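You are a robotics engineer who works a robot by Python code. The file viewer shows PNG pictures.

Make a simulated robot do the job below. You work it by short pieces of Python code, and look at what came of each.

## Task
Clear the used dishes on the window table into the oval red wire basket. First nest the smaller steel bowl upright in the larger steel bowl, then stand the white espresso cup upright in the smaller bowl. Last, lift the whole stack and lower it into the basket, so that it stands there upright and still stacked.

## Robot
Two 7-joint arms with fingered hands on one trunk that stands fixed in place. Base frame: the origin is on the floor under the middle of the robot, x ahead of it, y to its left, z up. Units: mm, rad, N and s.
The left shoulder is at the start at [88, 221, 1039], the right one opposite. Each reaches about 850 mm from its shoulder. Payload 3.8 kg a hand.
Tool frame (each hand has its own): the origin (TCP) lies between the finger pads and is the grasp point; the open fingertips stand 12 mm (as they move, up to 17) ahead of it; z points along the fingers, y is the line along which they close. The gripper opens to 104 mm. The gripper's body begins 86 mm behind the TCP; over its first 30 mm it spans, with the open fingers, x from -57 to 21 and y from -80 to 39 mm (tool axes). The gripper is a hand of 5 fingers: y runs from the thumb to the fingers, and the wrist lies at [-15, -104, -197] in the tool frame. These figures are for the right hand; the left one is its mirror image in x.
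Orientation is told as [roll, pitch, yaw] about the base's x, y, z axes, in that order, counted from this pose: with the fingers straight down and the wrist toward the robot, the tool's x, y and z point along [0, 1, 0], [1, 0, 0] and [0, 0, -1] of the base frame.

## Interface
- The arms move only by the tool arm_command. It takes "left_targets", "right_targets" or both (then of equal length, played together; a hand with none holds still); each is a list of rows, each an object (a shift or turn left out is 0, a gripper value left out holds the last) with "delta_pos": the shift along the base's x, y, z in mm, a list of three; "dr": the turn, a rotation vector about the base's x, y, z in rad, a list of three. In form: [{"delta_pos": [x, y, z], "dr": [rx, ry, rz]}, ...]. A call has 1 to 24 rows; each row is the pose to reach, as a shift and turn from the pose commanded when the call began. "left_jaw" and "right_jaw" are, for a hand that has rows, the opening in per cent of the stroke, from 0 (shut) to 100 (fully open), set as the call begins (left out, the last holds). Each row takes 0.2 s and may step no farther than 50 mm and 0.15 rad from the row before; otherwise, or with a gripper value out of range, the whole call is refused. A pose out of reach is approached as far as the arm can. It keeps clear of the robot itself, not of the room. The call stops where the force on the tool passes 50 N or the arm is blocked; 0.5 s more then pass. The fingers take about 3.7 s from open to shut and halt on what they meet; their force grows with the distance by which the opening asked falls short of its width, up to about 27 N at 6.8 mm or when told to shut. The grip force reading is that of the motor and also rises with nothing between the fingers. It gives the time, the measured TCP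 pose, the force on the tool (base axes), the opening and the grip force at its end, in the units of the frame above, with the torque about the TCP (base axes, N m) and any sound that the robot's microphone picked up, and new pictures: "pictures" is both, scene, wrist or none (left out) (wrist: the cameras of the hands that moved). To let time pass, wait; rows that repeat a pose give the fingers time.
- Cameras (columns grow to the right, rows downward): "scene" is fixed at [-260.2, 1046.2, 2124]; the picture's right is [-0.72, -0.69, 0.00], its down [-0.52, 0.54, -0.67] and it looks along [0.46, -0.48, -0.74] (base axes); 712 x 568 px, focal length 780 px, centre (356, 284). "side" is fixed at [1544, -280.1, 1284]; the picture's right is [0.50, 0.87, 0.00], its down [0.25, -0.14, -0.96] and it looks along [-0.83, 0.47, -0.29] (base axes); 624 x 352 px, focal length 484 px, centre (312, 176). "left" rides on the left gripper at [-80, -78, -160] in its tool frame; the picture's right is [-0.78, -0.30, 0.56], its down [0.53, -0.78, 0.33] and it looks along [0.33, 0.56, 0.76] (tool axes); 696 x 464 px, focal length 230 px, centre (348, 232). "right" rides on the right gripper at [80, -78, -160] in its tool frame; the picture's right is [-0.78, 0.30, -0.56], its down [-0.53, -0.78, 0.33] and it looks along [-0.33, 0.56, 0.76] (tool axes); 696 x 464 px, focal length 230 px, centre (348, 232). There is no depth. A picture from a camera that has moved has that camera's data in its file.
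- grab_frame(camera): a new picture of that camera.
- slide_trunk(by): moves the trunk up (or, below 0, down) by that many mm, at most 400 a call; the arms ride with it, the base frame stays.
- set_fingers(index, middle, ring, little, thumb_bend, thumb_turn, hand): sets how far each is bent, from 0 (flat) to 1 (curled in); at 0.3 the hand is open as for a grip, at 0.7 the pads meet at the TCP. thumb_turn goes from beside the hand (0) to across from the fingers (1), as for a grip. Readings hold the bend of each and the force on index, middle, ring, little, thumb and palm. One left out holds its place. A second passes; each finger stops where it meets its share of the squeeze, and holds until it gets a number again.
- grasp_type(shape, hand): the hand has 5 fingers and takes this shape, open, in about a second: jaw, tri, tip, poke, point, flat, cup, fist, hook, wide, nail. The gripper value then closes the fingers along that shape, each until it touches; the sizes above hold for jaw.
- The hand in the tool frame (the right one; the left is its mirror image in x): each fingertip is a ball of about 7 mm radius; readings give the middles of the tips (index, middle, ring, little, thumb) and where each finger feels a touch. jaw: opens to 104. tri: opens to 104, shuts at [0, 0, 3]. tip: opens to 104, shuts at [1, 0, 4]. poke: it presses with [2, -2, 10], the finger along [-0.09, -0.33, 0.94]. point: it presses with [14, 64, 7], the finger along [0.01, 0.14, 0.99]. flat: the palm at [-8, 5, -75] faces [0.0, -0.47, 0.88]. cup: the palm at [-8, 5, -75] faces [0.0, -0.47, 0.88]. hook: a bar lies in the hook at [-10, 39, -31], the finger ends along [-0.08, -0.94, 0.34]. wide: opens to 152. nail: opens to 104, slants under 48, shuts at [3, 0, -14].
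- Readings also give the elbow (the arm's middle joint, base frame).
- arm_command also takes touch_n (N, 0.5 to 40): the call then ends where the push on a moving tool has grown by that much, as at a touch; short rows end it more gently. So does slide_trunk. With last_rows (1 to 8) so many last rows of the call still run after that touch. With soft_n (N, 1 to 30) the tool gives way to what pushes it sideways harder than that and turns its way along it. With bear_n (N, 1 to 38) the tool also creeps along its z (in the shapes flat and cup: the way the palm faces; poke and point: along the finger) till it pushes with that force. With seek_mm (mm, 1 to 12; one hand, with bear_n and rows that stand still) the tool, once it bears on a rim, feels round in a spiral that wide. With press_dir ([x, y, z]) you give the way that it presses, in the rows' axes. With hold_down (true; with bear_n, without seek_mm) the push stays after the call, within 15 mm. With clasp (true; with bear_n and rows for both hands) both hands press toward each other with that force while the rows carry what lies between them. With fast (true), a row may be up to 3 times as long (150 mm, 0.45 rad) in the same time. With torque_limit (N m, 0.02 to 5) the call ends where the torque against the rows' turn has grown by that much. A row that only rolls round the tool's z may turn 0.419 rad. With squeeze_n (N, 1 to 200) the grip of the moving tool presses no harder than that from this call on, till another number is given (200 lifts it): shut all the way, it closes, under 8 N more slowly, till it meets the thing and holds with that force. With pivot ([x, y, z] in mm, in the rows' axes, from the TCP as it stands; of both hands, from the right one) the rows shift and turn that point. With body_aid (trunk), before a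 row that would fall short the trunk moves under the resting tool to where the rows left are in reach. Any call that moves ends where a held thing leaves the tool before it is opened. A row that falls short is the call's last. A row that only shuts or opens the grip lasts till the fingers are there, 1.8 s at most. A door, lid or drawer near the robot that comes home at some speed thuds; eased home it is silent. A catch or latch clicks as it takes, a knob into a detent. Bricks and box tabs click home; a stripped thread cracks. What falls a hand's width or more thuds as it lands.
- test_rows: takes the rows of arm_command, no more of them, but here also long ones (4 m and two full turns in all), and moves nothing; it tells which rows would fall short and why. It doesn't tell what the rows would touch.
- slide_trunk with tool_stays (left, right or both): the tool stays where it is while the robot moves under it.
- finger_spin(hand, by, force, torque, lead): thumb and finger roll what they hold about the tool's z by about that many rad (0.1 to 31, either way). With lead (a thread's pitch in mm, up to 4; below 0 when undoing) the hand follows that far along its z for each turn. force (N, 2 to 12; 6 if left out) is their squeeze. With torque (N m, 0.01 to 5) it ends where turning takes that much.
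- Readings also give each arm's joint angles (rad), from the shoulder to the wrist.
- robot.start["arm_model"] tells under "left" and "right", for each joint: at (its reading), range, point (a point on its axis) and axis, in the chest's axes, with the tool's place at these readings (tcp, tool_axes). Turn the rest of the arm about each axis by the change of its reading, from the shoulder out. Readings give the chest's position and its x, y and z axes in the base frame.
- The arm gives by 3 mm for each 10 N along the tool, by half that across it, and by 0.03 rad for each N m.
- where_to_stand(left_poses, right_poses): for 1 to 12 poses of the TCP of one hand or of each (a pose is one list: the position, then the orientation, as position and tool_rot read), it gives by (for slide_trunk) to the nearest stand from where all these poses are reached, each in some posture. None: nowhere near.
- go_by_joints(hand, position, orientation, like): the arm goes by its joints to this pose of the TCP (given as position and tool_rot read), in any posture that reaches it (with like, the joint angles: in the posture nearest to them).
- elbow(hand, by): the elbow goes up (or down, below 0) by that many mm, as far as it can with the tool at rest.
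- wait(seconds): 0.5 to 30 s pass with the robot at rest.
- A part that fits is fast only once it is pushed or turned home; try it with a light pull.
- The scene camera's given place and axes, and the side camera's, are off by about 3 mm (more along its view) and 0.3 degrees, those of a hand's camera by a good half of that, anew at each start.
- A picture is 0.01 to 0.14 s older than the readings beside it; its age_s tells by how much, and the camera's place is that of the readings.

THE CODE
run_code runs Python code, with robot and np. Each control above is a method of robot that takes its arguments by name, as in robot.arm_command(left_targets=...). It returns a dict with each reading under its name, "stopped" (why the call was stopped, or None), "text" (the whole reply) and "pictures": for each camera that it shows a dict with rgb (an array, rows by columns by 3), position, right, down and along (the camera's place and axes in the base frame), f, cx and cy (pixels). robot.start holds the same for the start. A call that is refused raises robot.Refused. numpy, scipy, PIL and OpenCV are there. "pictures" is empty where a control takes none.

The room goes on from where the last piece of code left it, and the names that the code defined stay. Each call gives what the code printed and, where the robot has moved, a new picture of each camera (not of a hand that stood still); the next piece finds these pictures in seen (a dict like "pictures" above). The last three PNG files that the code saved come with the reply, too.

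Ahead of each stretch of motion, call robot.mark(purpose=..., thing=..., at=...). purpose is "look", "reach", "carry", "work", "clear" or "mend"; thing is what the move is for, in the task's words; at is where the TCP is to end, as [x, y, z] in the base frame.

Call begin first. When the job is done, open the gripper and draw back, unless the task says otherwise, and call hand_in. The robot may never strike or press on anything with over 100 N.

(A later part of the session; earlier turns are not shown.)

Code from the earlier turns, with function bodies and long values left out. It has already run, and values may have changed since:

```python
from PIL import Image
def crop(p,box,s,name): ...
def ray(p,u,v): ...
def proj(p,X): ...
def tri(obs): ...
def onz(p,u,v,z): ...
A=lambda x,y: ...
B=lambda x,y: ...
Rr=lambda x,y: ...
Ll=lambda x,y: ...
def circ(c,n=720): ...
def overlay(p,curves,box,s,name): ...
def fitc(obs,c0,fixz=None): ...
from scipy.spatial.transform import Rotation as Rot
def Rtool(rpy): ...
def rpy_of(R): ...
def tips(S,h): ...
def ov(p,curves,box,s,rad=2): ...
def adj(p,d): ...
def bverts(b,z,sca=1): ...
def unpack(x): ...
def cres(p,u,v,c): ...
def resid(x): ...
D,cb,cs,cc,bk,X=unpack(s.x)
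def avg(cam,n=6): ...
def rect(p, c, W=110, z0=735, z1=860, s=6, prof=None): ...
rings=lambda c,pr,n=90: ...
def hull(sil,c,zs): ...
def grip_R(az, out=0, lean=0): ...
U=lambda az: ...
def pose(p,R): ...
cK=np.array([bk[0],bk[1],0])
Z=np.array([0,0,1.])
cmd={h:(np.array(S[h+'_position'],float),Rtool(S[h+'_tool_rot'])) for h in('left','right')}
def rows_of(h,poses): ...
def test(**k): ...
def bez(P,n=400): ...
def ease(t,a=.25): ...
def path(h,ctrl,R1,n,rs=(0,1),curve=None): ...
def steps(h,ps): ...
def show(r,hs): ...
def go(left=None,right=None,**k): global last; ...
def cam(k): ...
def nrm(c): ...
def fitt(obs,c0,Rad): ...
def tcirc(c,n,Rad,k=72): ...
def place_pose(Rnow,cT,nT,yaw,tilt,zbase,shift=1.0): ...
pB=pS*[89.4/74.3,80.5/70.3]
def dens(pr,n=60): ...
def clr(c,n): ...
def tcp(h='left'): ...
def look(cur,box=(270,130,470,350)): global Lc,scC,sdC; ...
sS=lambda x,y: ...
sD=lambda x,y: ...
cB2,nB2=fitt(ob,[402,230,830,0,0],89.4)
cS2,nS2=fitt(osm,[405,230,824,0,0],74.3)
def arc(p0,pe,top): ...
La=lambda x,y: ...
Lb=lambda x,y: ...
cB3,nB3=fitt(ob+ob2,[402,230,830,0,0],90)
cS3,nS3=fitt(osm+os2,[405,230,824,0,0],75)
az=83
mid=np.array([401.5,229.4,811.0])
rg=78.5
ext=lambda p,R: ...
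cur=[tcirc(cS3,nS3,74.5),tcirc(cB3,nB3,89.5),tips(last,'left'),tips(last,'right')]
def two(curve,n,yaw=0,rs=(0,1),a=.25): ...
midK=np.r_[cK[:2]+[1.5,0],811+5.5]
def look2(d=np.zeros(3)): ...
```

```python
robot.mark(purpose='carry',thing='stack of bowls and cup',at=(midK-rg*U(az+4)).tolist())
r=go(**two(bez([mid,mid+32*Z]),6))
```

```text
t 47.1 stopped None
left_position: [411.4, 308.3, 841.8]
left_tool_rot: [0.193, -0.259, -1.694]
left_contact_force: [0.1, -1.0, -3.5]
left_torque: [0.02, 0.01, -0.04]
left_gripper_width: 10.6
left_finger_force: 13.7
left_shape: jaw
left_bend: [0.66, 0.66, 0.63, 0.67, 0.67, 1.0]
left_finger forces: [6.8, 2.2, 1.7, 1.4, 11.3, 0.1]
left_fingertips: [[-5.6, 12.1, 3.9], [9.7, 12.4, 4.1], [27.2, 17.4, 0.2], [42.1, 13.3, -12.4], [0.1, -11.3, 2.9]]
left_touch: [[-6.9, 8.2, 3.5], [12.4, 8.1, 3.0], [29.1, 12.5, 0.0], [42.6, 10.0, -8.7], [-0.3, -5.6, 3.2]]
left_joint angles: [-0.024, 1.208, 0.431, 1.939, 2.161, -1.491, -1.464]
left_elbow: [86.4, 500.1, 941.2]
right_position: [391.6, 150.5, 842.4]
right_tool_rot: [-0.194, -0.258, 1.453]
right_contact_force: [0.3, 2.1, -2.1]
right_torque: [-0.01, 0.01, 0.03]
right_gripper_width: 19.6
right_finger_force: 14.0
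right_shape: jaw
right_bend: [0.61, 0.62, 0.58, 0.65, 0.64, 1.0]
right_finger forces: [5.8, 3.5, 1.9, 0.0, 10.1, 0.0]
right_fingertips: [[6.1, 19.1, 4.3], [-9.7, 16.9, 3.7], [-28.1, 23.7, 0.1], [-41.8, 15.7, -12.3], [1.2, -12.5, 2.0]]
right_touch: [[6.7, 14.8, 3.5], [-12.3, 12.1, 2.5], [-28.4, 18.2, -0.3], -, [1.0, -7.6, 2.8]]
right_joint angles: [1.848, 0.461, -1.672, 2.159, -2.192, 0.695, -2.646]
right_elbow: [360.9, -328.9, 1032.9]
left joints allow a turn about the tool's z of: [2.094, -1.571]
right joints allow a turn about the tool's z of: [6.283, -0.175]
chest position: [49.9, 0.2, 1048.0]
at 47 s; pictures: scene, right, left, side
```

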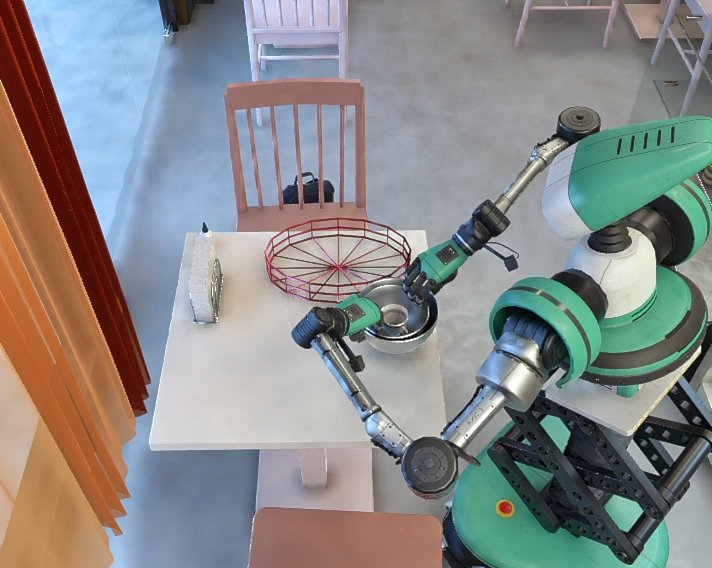

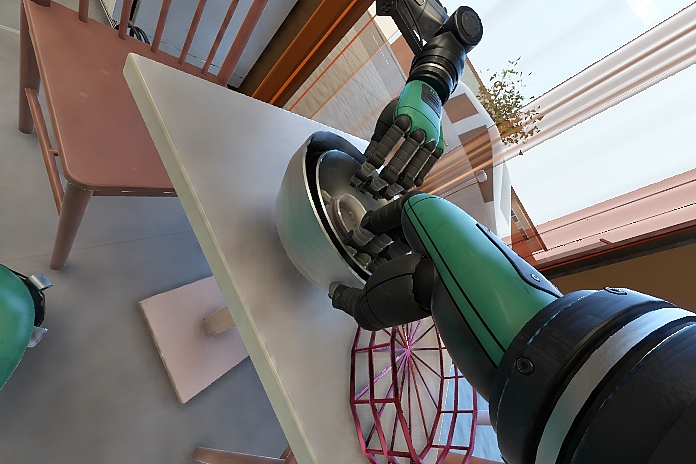

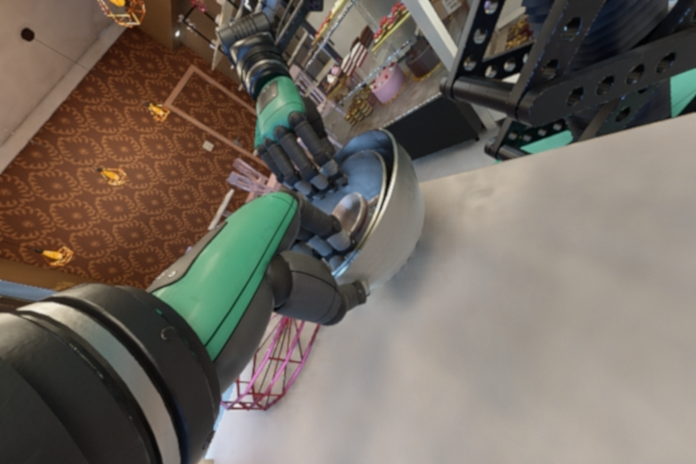

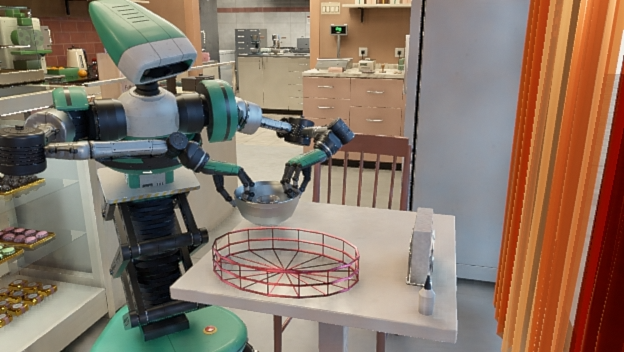

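```python
mid0=np.array([411+391.7,307.7+149.4,809.5+811.6])/2
mnow=lambda:(np.array(last['left_position'])+np.array(last['right_position']))/2
look2(mnow()-mid0)
```

```text
at 47 s; pictures: a.png, b.png
```

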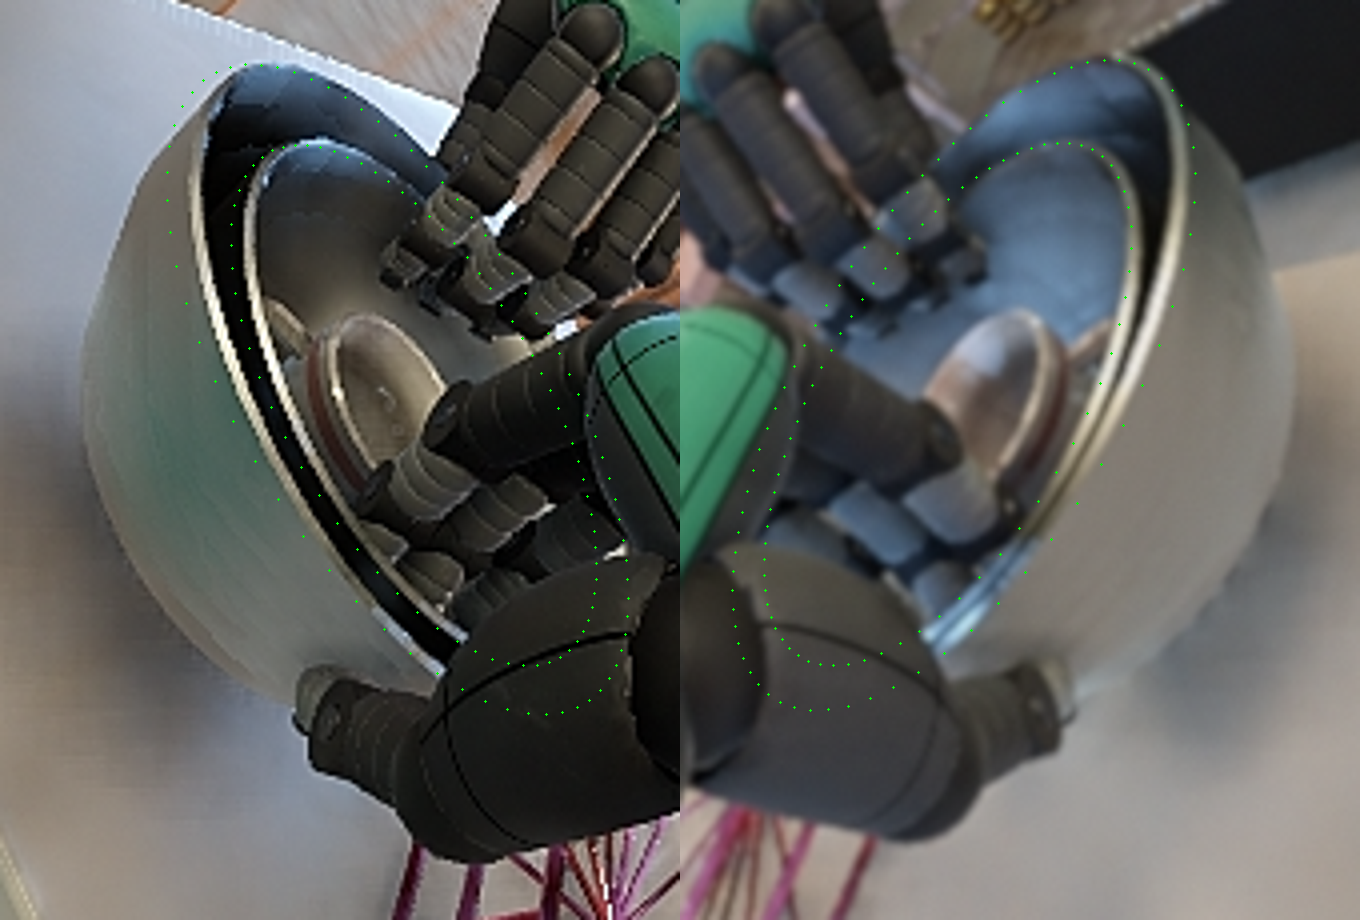

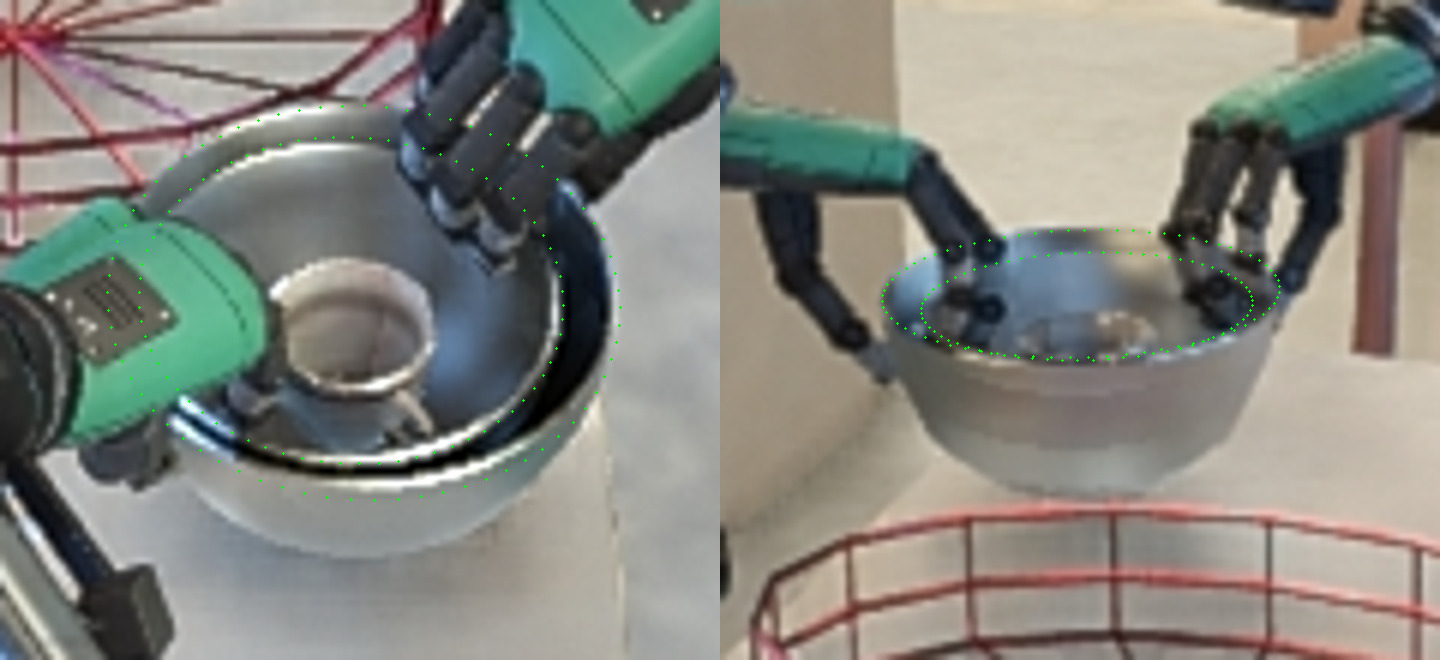

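```python
midK=np.r_[cK[:2]+[-2,0],811+5.5]
m0=(cmd['left'][0]+cmd['right'][0])/2
T=two(arc(m0,midK+22*Z,900),24,3,a=.2)
V=bverts(bk,bk[5]);W=np.vstack([np.linspace(V[i],V[(i+1)%16],20) for i in range(16)])
def clrK(m):
    q=np.c_[np.hypot(W[:,0]-m[0]-2,W[:,1]-m[1]),W[:,2]-(m[2]-61)]
    pr=np.vstack([dens(pB),np.c_[np.linspace(0,36,10),np.zeros(10)]])
    return np.linalg.norm(q[:,None]-pr[None],axis=2).min()-2.5
cl=[clrK((a[0]+b[0])/2) for a,b in zip(T['left'],T['right'])]
t_=test(**T);print(np.round(cl),steps('left',T['left']),t_)
if t_.startswith('every') and min(cl)>12:
    r=go(**T)
```

```text
[53. 55. 58. 62. 62. 54. 45. 37. 30. 26. 26. 26. 26. 26. 25. 29. 34. 39. 43. 39. 35. 31. 29. 28.] (np.float64(17.1), 0.003) every row is in reach
t 56.3 stopped None
left_position: [650.6, 236.0, 838.8]
left_tool_rot: [0.189, -0.261, -1.642]
left_contact_force: [0.1, -0.7, -3.0]
left_torque: [0.05, 0.0, -0.06]
left_gripper_width: 10.7
left_finger_force: 13.4
left_shape: jaw
left_bend: [0.66, 0.66, 0.63, 0.69, 0.66, 1.0]
left_finger forces: [5.8, 2.4, 2.4, 1.3, 11.5, 0.0]
left_fingertips: [[-4.5, 12.4, 4.1], [12.1, 13.5, 3.5], [27.8, 17.3, -0.7], [43.2, 10.8, -12.5], [-0.7, -12.0, 3.6]]
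left_touch: [[-6.2, 7.9, 3.3], [12.4, 8.6, 2.8], [27.5, 11.6, -1.8], [42.8, 7.9, -7.4], [1.3, -6.5, 3.5]]
left_joint angles: [-1.103, 2.375, 1.063, 0.976, 2.859, -1.23, -1.834]
left_elbow: [316.7, 407.4, 1066.0]
right_position: [639.7, 79.0, 837.1]
right_tool_rot: [-0.193, -0.259, 1.504]
right_contact_force: [0.5, -0.9, -1.6]
right_torque: [0.0, 0.04, 0.08]
right_gripper_width: 18.3
right_finger_force: 14.0
right_shape: jaw
right_bend: [0.62, 0.63, 0.59, 0.67, 0.64, 1.0]
right_finger forces: [5.7, 3.4, 1.8, 0.1, 10.9, 0.0]
right_fingertips: [[6.0, 18.1, 3.7], [-11.5, 15.0, 4.0], [-27.3, 21.2, 0.5], [-42.7, 14.3, -13.9], [1.2, -12.5, 2.0]]
right_touch: [[7.8, 14.0, 2.4], [-12.2, 11.5, 3.6], [-29.9, 17.1, 0.2], -, [1.2, -6.3, 2.5]]
right_joint angles: [2.335, 0.075, -2.548, 1.236, -2.597, -0.569, -1.834]
right_elbow: [359.8, -227.8, 1151.1]
left joints allow a turn about the tool's z of: [0.349, -1.396]
right joints allow a turn about the tool's z of: [3.142, -0.524]
chest position: [50.6, 0.8, 1048.8]
at 57 s; pictures: scene, right, left, side
```

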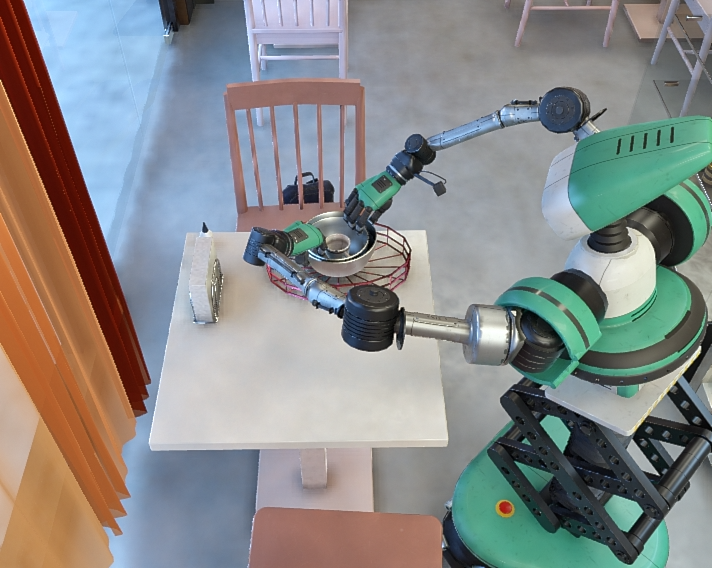

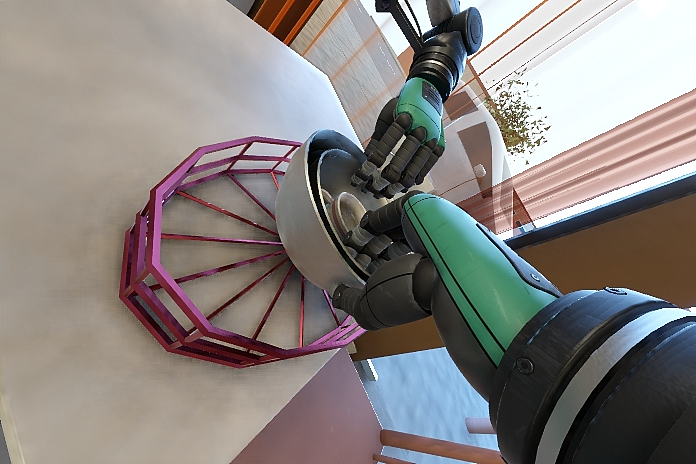

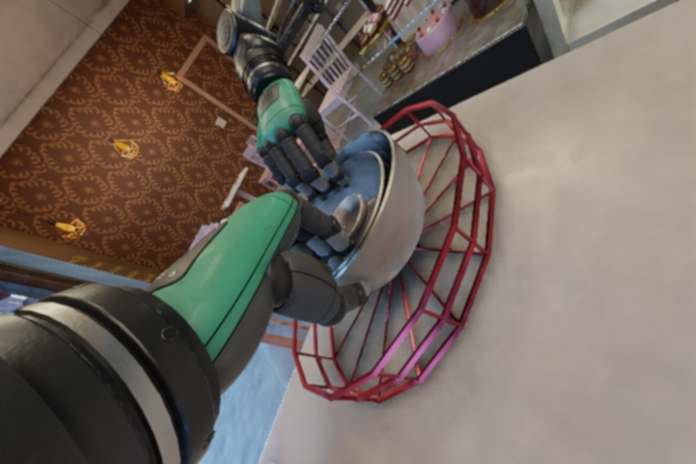

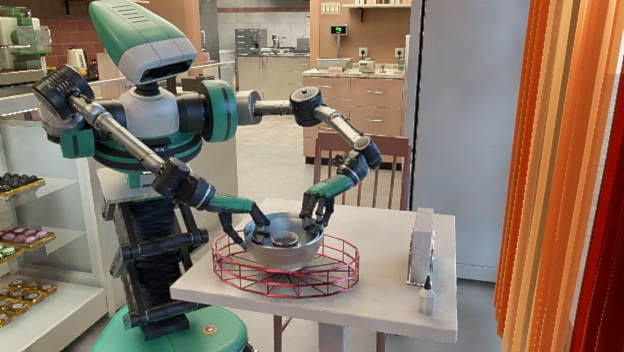

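```python
look2(mnow()-mid0)
```

```text
at 57 s; pictures: a.png, b.png
```

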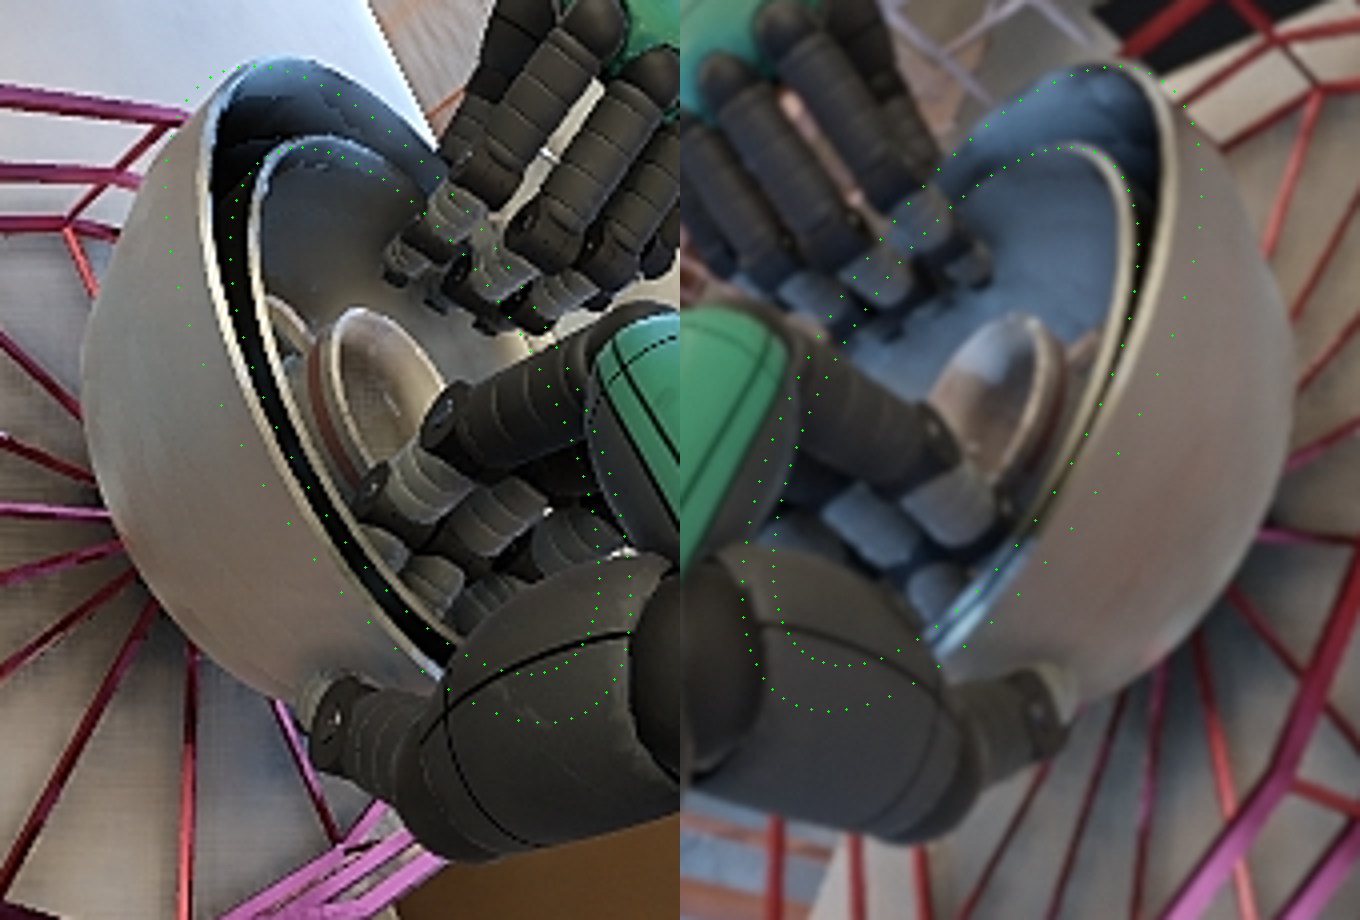

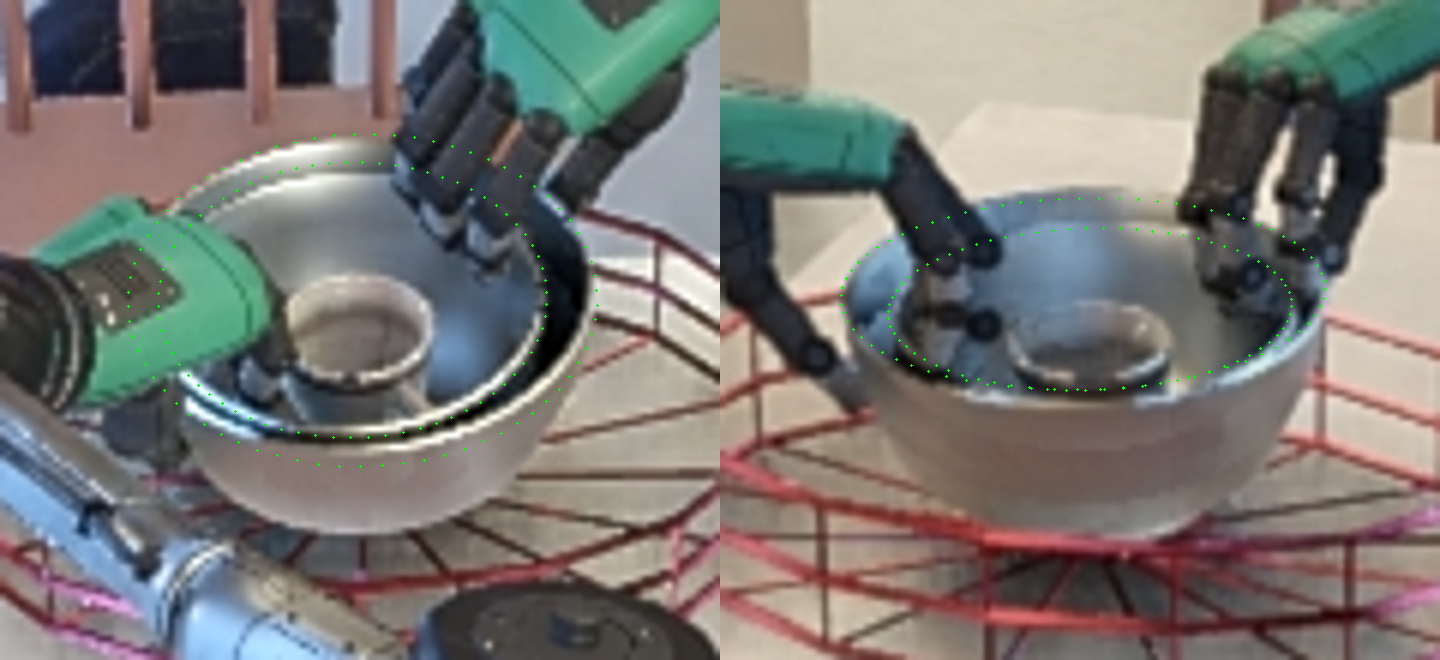

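```python
d=mnow()-mid0
scC,sdC,Lc,Rc_=cam('scene'),cam('side'),cam('left'),cam('right')
o1=proj(scC,cB2+d-20*Z)[0].astype(int)-[60,55];o2=proj(sdC,cB2+d-20*Z)[0].astype(int)-[60,55]
f1=lambda x,y:(scC,o1[0]+x/6,o1[1]+y/6);f2=lambda x,y:(sdC,o2[0]+(x-720)/6,o2[1]+y/6)
f3=lambda x,y:(Rc_,255+x/4,115+y/4);f4=lambda x,y:(Lc,271+(x-680)/4,115+y/4)
obK=[f1(*a) for a in[(190,205),(270,153),(370,137),(565,215),(594,290),(545,390),(380,456),(230,428)]]+[f2(*a) for a in[(841,300),(870,250),(1000,199),(1110,187),(1325,310),(1240,385),(1080,409),(930,385)]]+[f3(*a) for a in[(285,57),(203,140),(200,260),(250,440),(340,590),(400,115)]]+[f4(*a) for a in[(1115,63),(1175,170),(1140,350),(1060,505),(1000,118)]]
osK=[f1(*a) for a in[(260,188),(370,172),(545,290),(490,385),(350,434),(230,410)]]+[f3(*a) for a in[(330,135),(250,220),(270,380),(340,530)]]+[f4(*a) for a in[(1075,143),(1135,240),(1105,400)]]
cBk,nBk=fitt(obK,[648,158,857,.05,0],89.7);cSk,nSk=fitt(osK,[650,160,850,.05,0],74.6)
def two_rot(m1,rv,n,rs=(0,1)):
    m0=(cmd['left'][0]+cmd['right'][0])/2;t=np.arange(1,n+1)/n
    M=m0+np.outer(ease(t),m1-m0);Y=[Rot.from_rotvec(np.array(rv)*e).as_matrix() for e in ease((t-rs[0])/(rs[1]-rs[0]))]
    return {h:[(m+y@(cmd[h][0]-m0),y@cmd[h][1]) for m,y in zip(M,Y)] for h in('left','right')}
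rv=np.cross(nBk,Z);print(np.degrees(rv))
m0=(cmd['left'][0]+cmd['right'][0])/2
base=Rot.from_rotvec(rv).apply(cBk-80.3*nBk-mnow());print('base rel mid',base)
m1=np.r_[cK[:2],755.5]-base;print(m0,m1)
T=two_rot(m1-4*Z,rv,12,(0,.7));print(test(**T))
```

```text
centre [647.559 158.826 856.799] n [ 0.062 -0.03   0.998] tilt 4.0 toward -26.0 res [-1.4  0.7  1.1  0.6  0.3  0.4  0.6 -0.7  0.5  0.2 -0.7 -0.2 -0.2  0.7  0.  -0.1  0.1 -2.1 -0.9  0.6 -0.   1.3  0.4  0.4  1.  -0.2 -0.7]
centre [650.369 160.773 851.387] n [ 0.055 -0.011  0.998] tilt 3.2 toward -11.0 res [ 0.6  0.4  0.3 -0.9 -0.6 -0.6  0.6 -2.4 -0.2  1.2  0.2  0.5  1.5]
[-1.746 -3.552  0.   ]
base rel mid [  1.234   1.904 -61.387]
[645.06 158.5  838.5 ] [645.826 156.596 816.887]
left hand would fall short: row 10, 11, 12 (row 10: joint 1, 5 at its end (1 is at the shoulder); short by 4.0 mm and 0.0 rad; another posture of the arm reaches the last pose; with body_aid
at 59 s; pictures: scene, side
```

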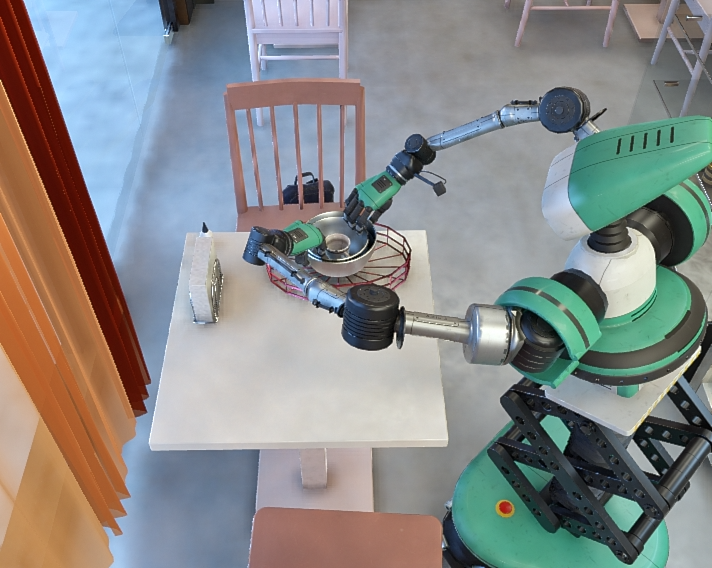

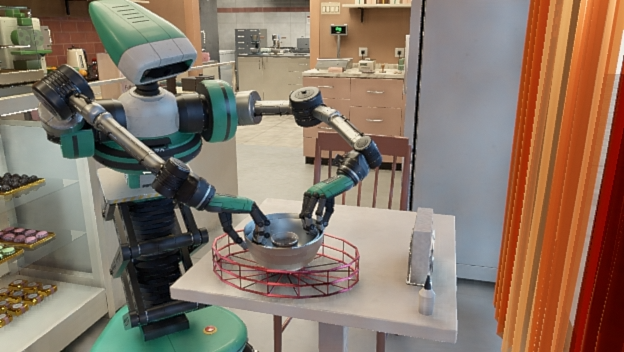

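```python
for rx,ry in((0,0),(-1,0),(-.8,-2),(-1,-3.3)):
  for yz in(-4,0,4):
    for sh in(0,-6):
      T=two_rot(m1-4*Z+sh*U(45),np.radians([rx,ry,yz]),12,(0,.7));print(rx,ry,yz,sh,test(**T)[:125])
```

```text
0 0 -4 0 left hand would fall short: row 7, 8, 9, 10, 11, 12 (row 7: joint 1, 5 at its end (1 is at the shoulder); short by 5.0 mm and
0 0 -4 -6 left hand would fall short: row 8, 9, 10, 11, 12 (row 8: joint 1, 5 at its end (1 is at the shoulder); short by 4.0 mm and 0.
0 0 0 0 every row is in reach
0 0 0 -6 every row is in reach
0 0 4 0 every row is in reach
0 0 4 -6 every row is in reach
-1 0 -4 0 left hand would fall short: row 6, 7, 8, 9, 10, 11, 12 (row 6: joint 1, 5 at its end (1 is at the shoulder); short by 5.0 mm 
-1 0 -4 -6 left hand would fall short: row 6, 7, 8, 9, 10, 11, 12 (row 6: joint 1, 5 at its end (1 is at the shoulder); short by 3.0 mm 
-1 0 0 0 left hand would fall short: row 10, 11, 12 (row 10: joint 1, 5 at its end (1 is at the shoulder); short by 4.0 mm and 0.0 rad
-1 0 0 -6 every row is in reach
-1 0 4 0 every row is in reach
-1 0 4 -6 every row is in reach
-0.8 -2 -4 0 left hand would fall short: row 7, 8, 9, 10, 11, 12 (row 7: joint 1, 5 at its end (1 is at the shoulder); short by 5.0 mm and
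-0.8 -2 -4 -6 left hand would fall short: row 7, 8, 9, 10, 11, 12 (row 7: joint 1, 5 at its end (1 is at the shoulder); short by 4.0 mm and
-0.8 -2 0 0 every row is in reach
-0.8 -2 0 -6 every row is in reach
-0.8 -2 4 0 every row is in reach
-0.8 -2 4 -6 every row is in reach
-1 -3.3 -4 0 left hand would fall short: row 7, 8, 9, 10, 11, 12 (row 7: joint 1, 5 at its end (1 is at the shoulder); short by 5.0 mm and
-1 -3.3 -4 -6 left hand would fall short: row 8, 9, 10, 11, 12 (row 8: joint 1, 5 at its end (1 is at the shoulder); short by 4.0 mm and 0.
-1 -3.3 0 0 every row is in reach
-1 -3.3 0 -6 every row is in reach
-1 -3.3 4 0 every row is in reach
-1 -3.3 4 -6 every row is in reach
at 67 s; pictures: scene, side
```

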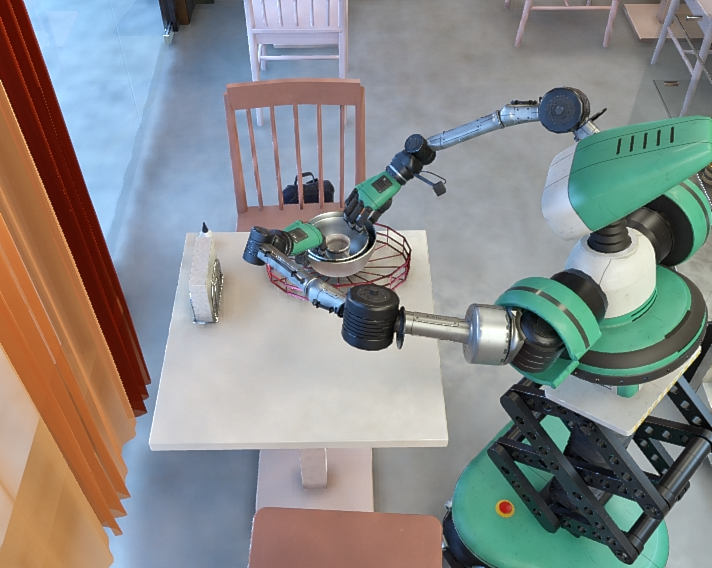

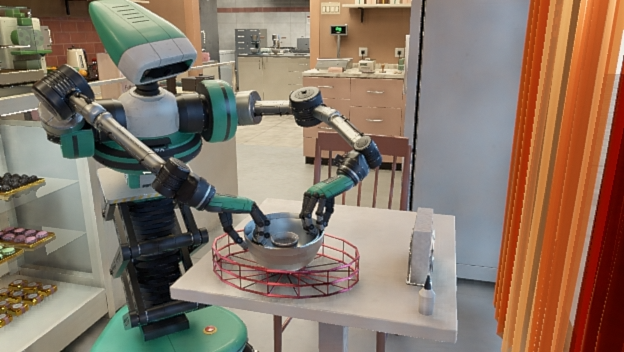

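```python
T=two_rot(m1-4*Z-2*U(45),np.radians([-.8,-3.3,3]),12,(0,.7))
T={h:v+[v[-1]] for h,v in T.items()}
r=go(**T,touch_n=4)
```

```text
t 72.4 stopped stopped in row 12 (left hand): the force on the tool changed by as much as was asked; the commanded pose now lies on the row's line, as far along as the tool got
left_position: [645.5, 233.4, 816.0]
left_tool_rot: [0.255, -0.27, -1.604]
left_contact_force: [-0.9, 0.6, -0.1]
left_torque: [0.06, -0.05, -0.13]
left_gripper_width: 9.6
left_finger_force: 14.0
left_shape: jaw
left_bend: [0.65, 0.66, 0.63, 0.7, 0.66, 1.0]
left_finger forces: [6.1, 2.9, 2.1, 3.1, 12.6, 0.0]
left_fingertips: [[-5.4, 12.7, 4.2], [11.3, 12.6, 3.6], [26.4, 16.9, -1.0], [42.2, 9.7, -12.1], [-1.5, -12.8, 2.4]]
left_touch: [[-8.1, 8.0, 3.3], [11.8, 8.3, 3.5], [28.0, 11.9, -1.4], [42.7, 8.0, -7.9], [1.2, -8.4, 2.2]]
left_joint angles: [-1.122, 2.29, 1.07, 1.121, 2.848, -1.07, -1.871]
left_elbow: [301.1, 424.3, 1057.6]
right_position: [642.4, 76.6, 816.5]
right_tool_rot: [-0.253, -0.251, 1.567]
right_contact_force: [0.7, 0.9, 1.4]
right_torque: [-0.02, 0.01, 0.09]
right_gripper_width: 17.0
right_finger_force: 13.8
right_shape: jaw
right_bend: [0.62, 0.63, 0.59, 0.67, 0.65, 1.0]
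right_finger forces: [6.2, 3.8, 2.3, 0.1, 11.0, 0.0]
right_fingertips: [[6.0, 18.1, 3.7], [-11.5, 15.0, 4.0], [-28.5, 22.1, -0.4], [-42.7, 14.3, -13.9], [-0.2, -12.1, 2.8]]
right_touch: [[6.2, 13.6, 2.5], [-11.5, 11.1, 3.3], [-28.3, 16.9, -0.4], -, [0.9, -5.3, 3.3]]
right_joint angles: [2.274, 0.093, -2.524, 1.218, -2.623, -0.553, -1.937]
right_elbow: [361.8, -232.7, 1136.1]
left joints allow a turn about the tool's z of: [0.524, -1.396]
right joints allow a turn about the tool's z of: [3.316, -0.524]
chest position: [49.9, -0.4, 1047.9]
stopped in row 12 (left hand): the force on the tool changed by as much as was asked; the commanded pose now lies on the row's line, as far along as the tool got
at 73 s; pictures: scene, right, left, side
```

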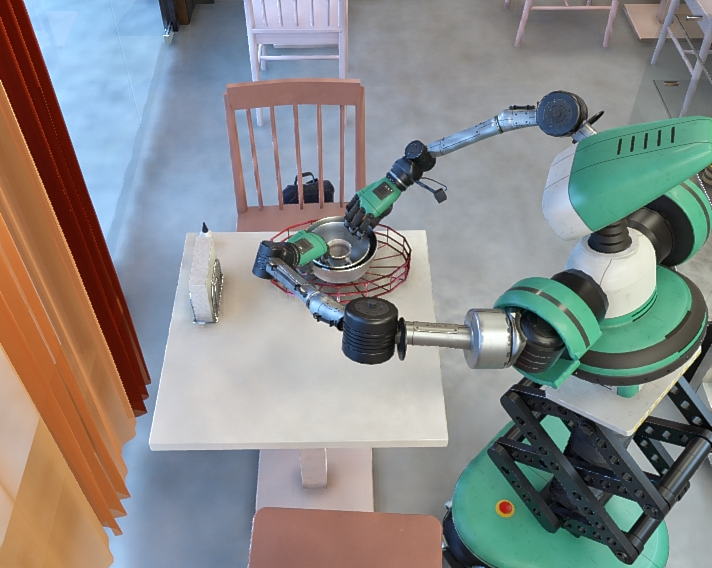

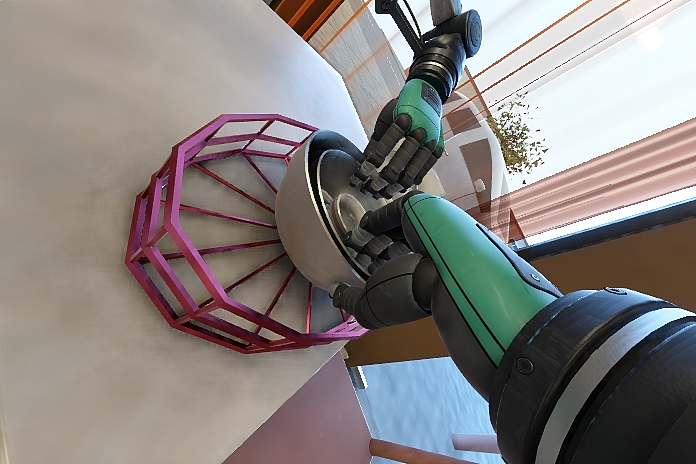

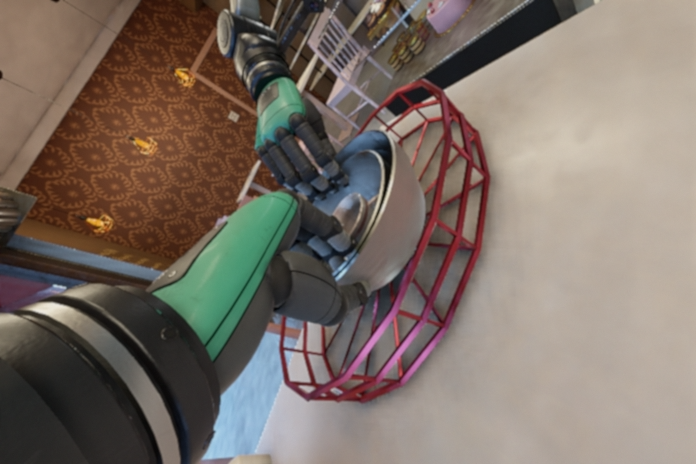

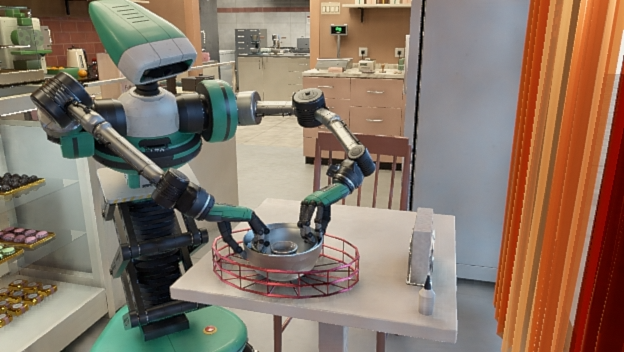

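```python
pl,Rl=cmd['left'];pr_,Rr_=cmd['right']
eL=pl+[-90,70,135];eR=pr_+[-70,-70,135]
robot.mark(purpose='clear',thing='stack of bowls and cup',at=eR.tolist())
r=go(left=[cmd['left']],right=[cmd['right']],left_jaw=31,right_jaw=34)
psL=path('left',[pl+[0,3,70],pl+[0,10,110],pl+[-20,20,125],eL],Rl,11)
psR=path('right',[pr_+[0,-3,70],pr_+[0,-10,110],pr_+[-15,-20,125],eR],Rr_,11)
print(test(left=psL,right=psR));print(np.array([p-pl for p,R in psL[:6]]))
look2(mnow()-mid0)
```

```text
t 75.0 stopped None
left_position: [645.8, 233.4, 815.5]
left_tool_rot: [0.251, -0.274, -1.601]
left_contact_force: [0.5, -0.1, -0.8]
left_mean force: [-0.14, -0.28, 0.1]
left_torque: [-0.02, -0.02, -0.02]
left_gripper_width: 31.5
left_finger_force: 0.0
left_shape: jaw
left_bend: [0.58, 0.58, 0.57, 0.58, 0.58, 1.0]
left_finger forces: [0.0, 0.1, 0.1, 0.0, 0.0, 0.0]
left_fingertips: [[-5.8, 23.1, 3.8], [10.8, 22.6, 4.1], [26.5, 24.7, 0.2], [42.4, 26.2, -11.8], [-0.6, -24.9, 3.2]]
left_joint angles: [-1.124, 2.29, 1.07, 1.121, 2.85, -1.068, -1.869]
left_elbow: [301.1, 424.3, 1057.6]
right_position: [642.2, 76.4, 816.3]
right_tool_rot: [-0.253, -0.251, 1.565]
right_contact_force: [-0.5, -1.1, -0.8]
right_mean force: [0.11, 0.27, 0.73]
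right_torque: [0.01, -0.03, -0.01]
right_gripper_width: 35.2
right_finger_force: 0.1
right_shape: jaw
right_bend: [0.56, 0.56, 0.56, 0.57, 0.56, 1.0]
right_finger forces: [0.0, 0.0, 0.1, 0.0, 0.0, 0.0]
right_fingertips: [[6.0, 25.0, 3.3], [-10.7, 25.3, 4.3], [-28.5, 25.5, -0.6], [-42.5, 27.2, -12.6], [0.0, -24.9, 3.4]]
right_joint angles: [2.276, 0.094, -2.524, 1.222, -2.623, -0.55, -1.939]
right_elbow: [363.3, -233.9, 1137.0]
left joints allow a turn about the tool's z of: [0.524, -1.396]
right joints allow a turn about the tool's z of: [3.316, -0.524]
chest position: [50.1, -0.4, 1047.9]
every row is in reach
[[ -0.      0.205   4.583]
 [ -0.026   0.933  18.325]
 [ -0.352   2.599  40.909]
 [ -1.936   5.552  65.903]
 [ -6.966  10.813  89.988]
 [-18.948  20.171 109.845]]
at 75 s; pictures: scene, right, left, side, a.png, b.png
```

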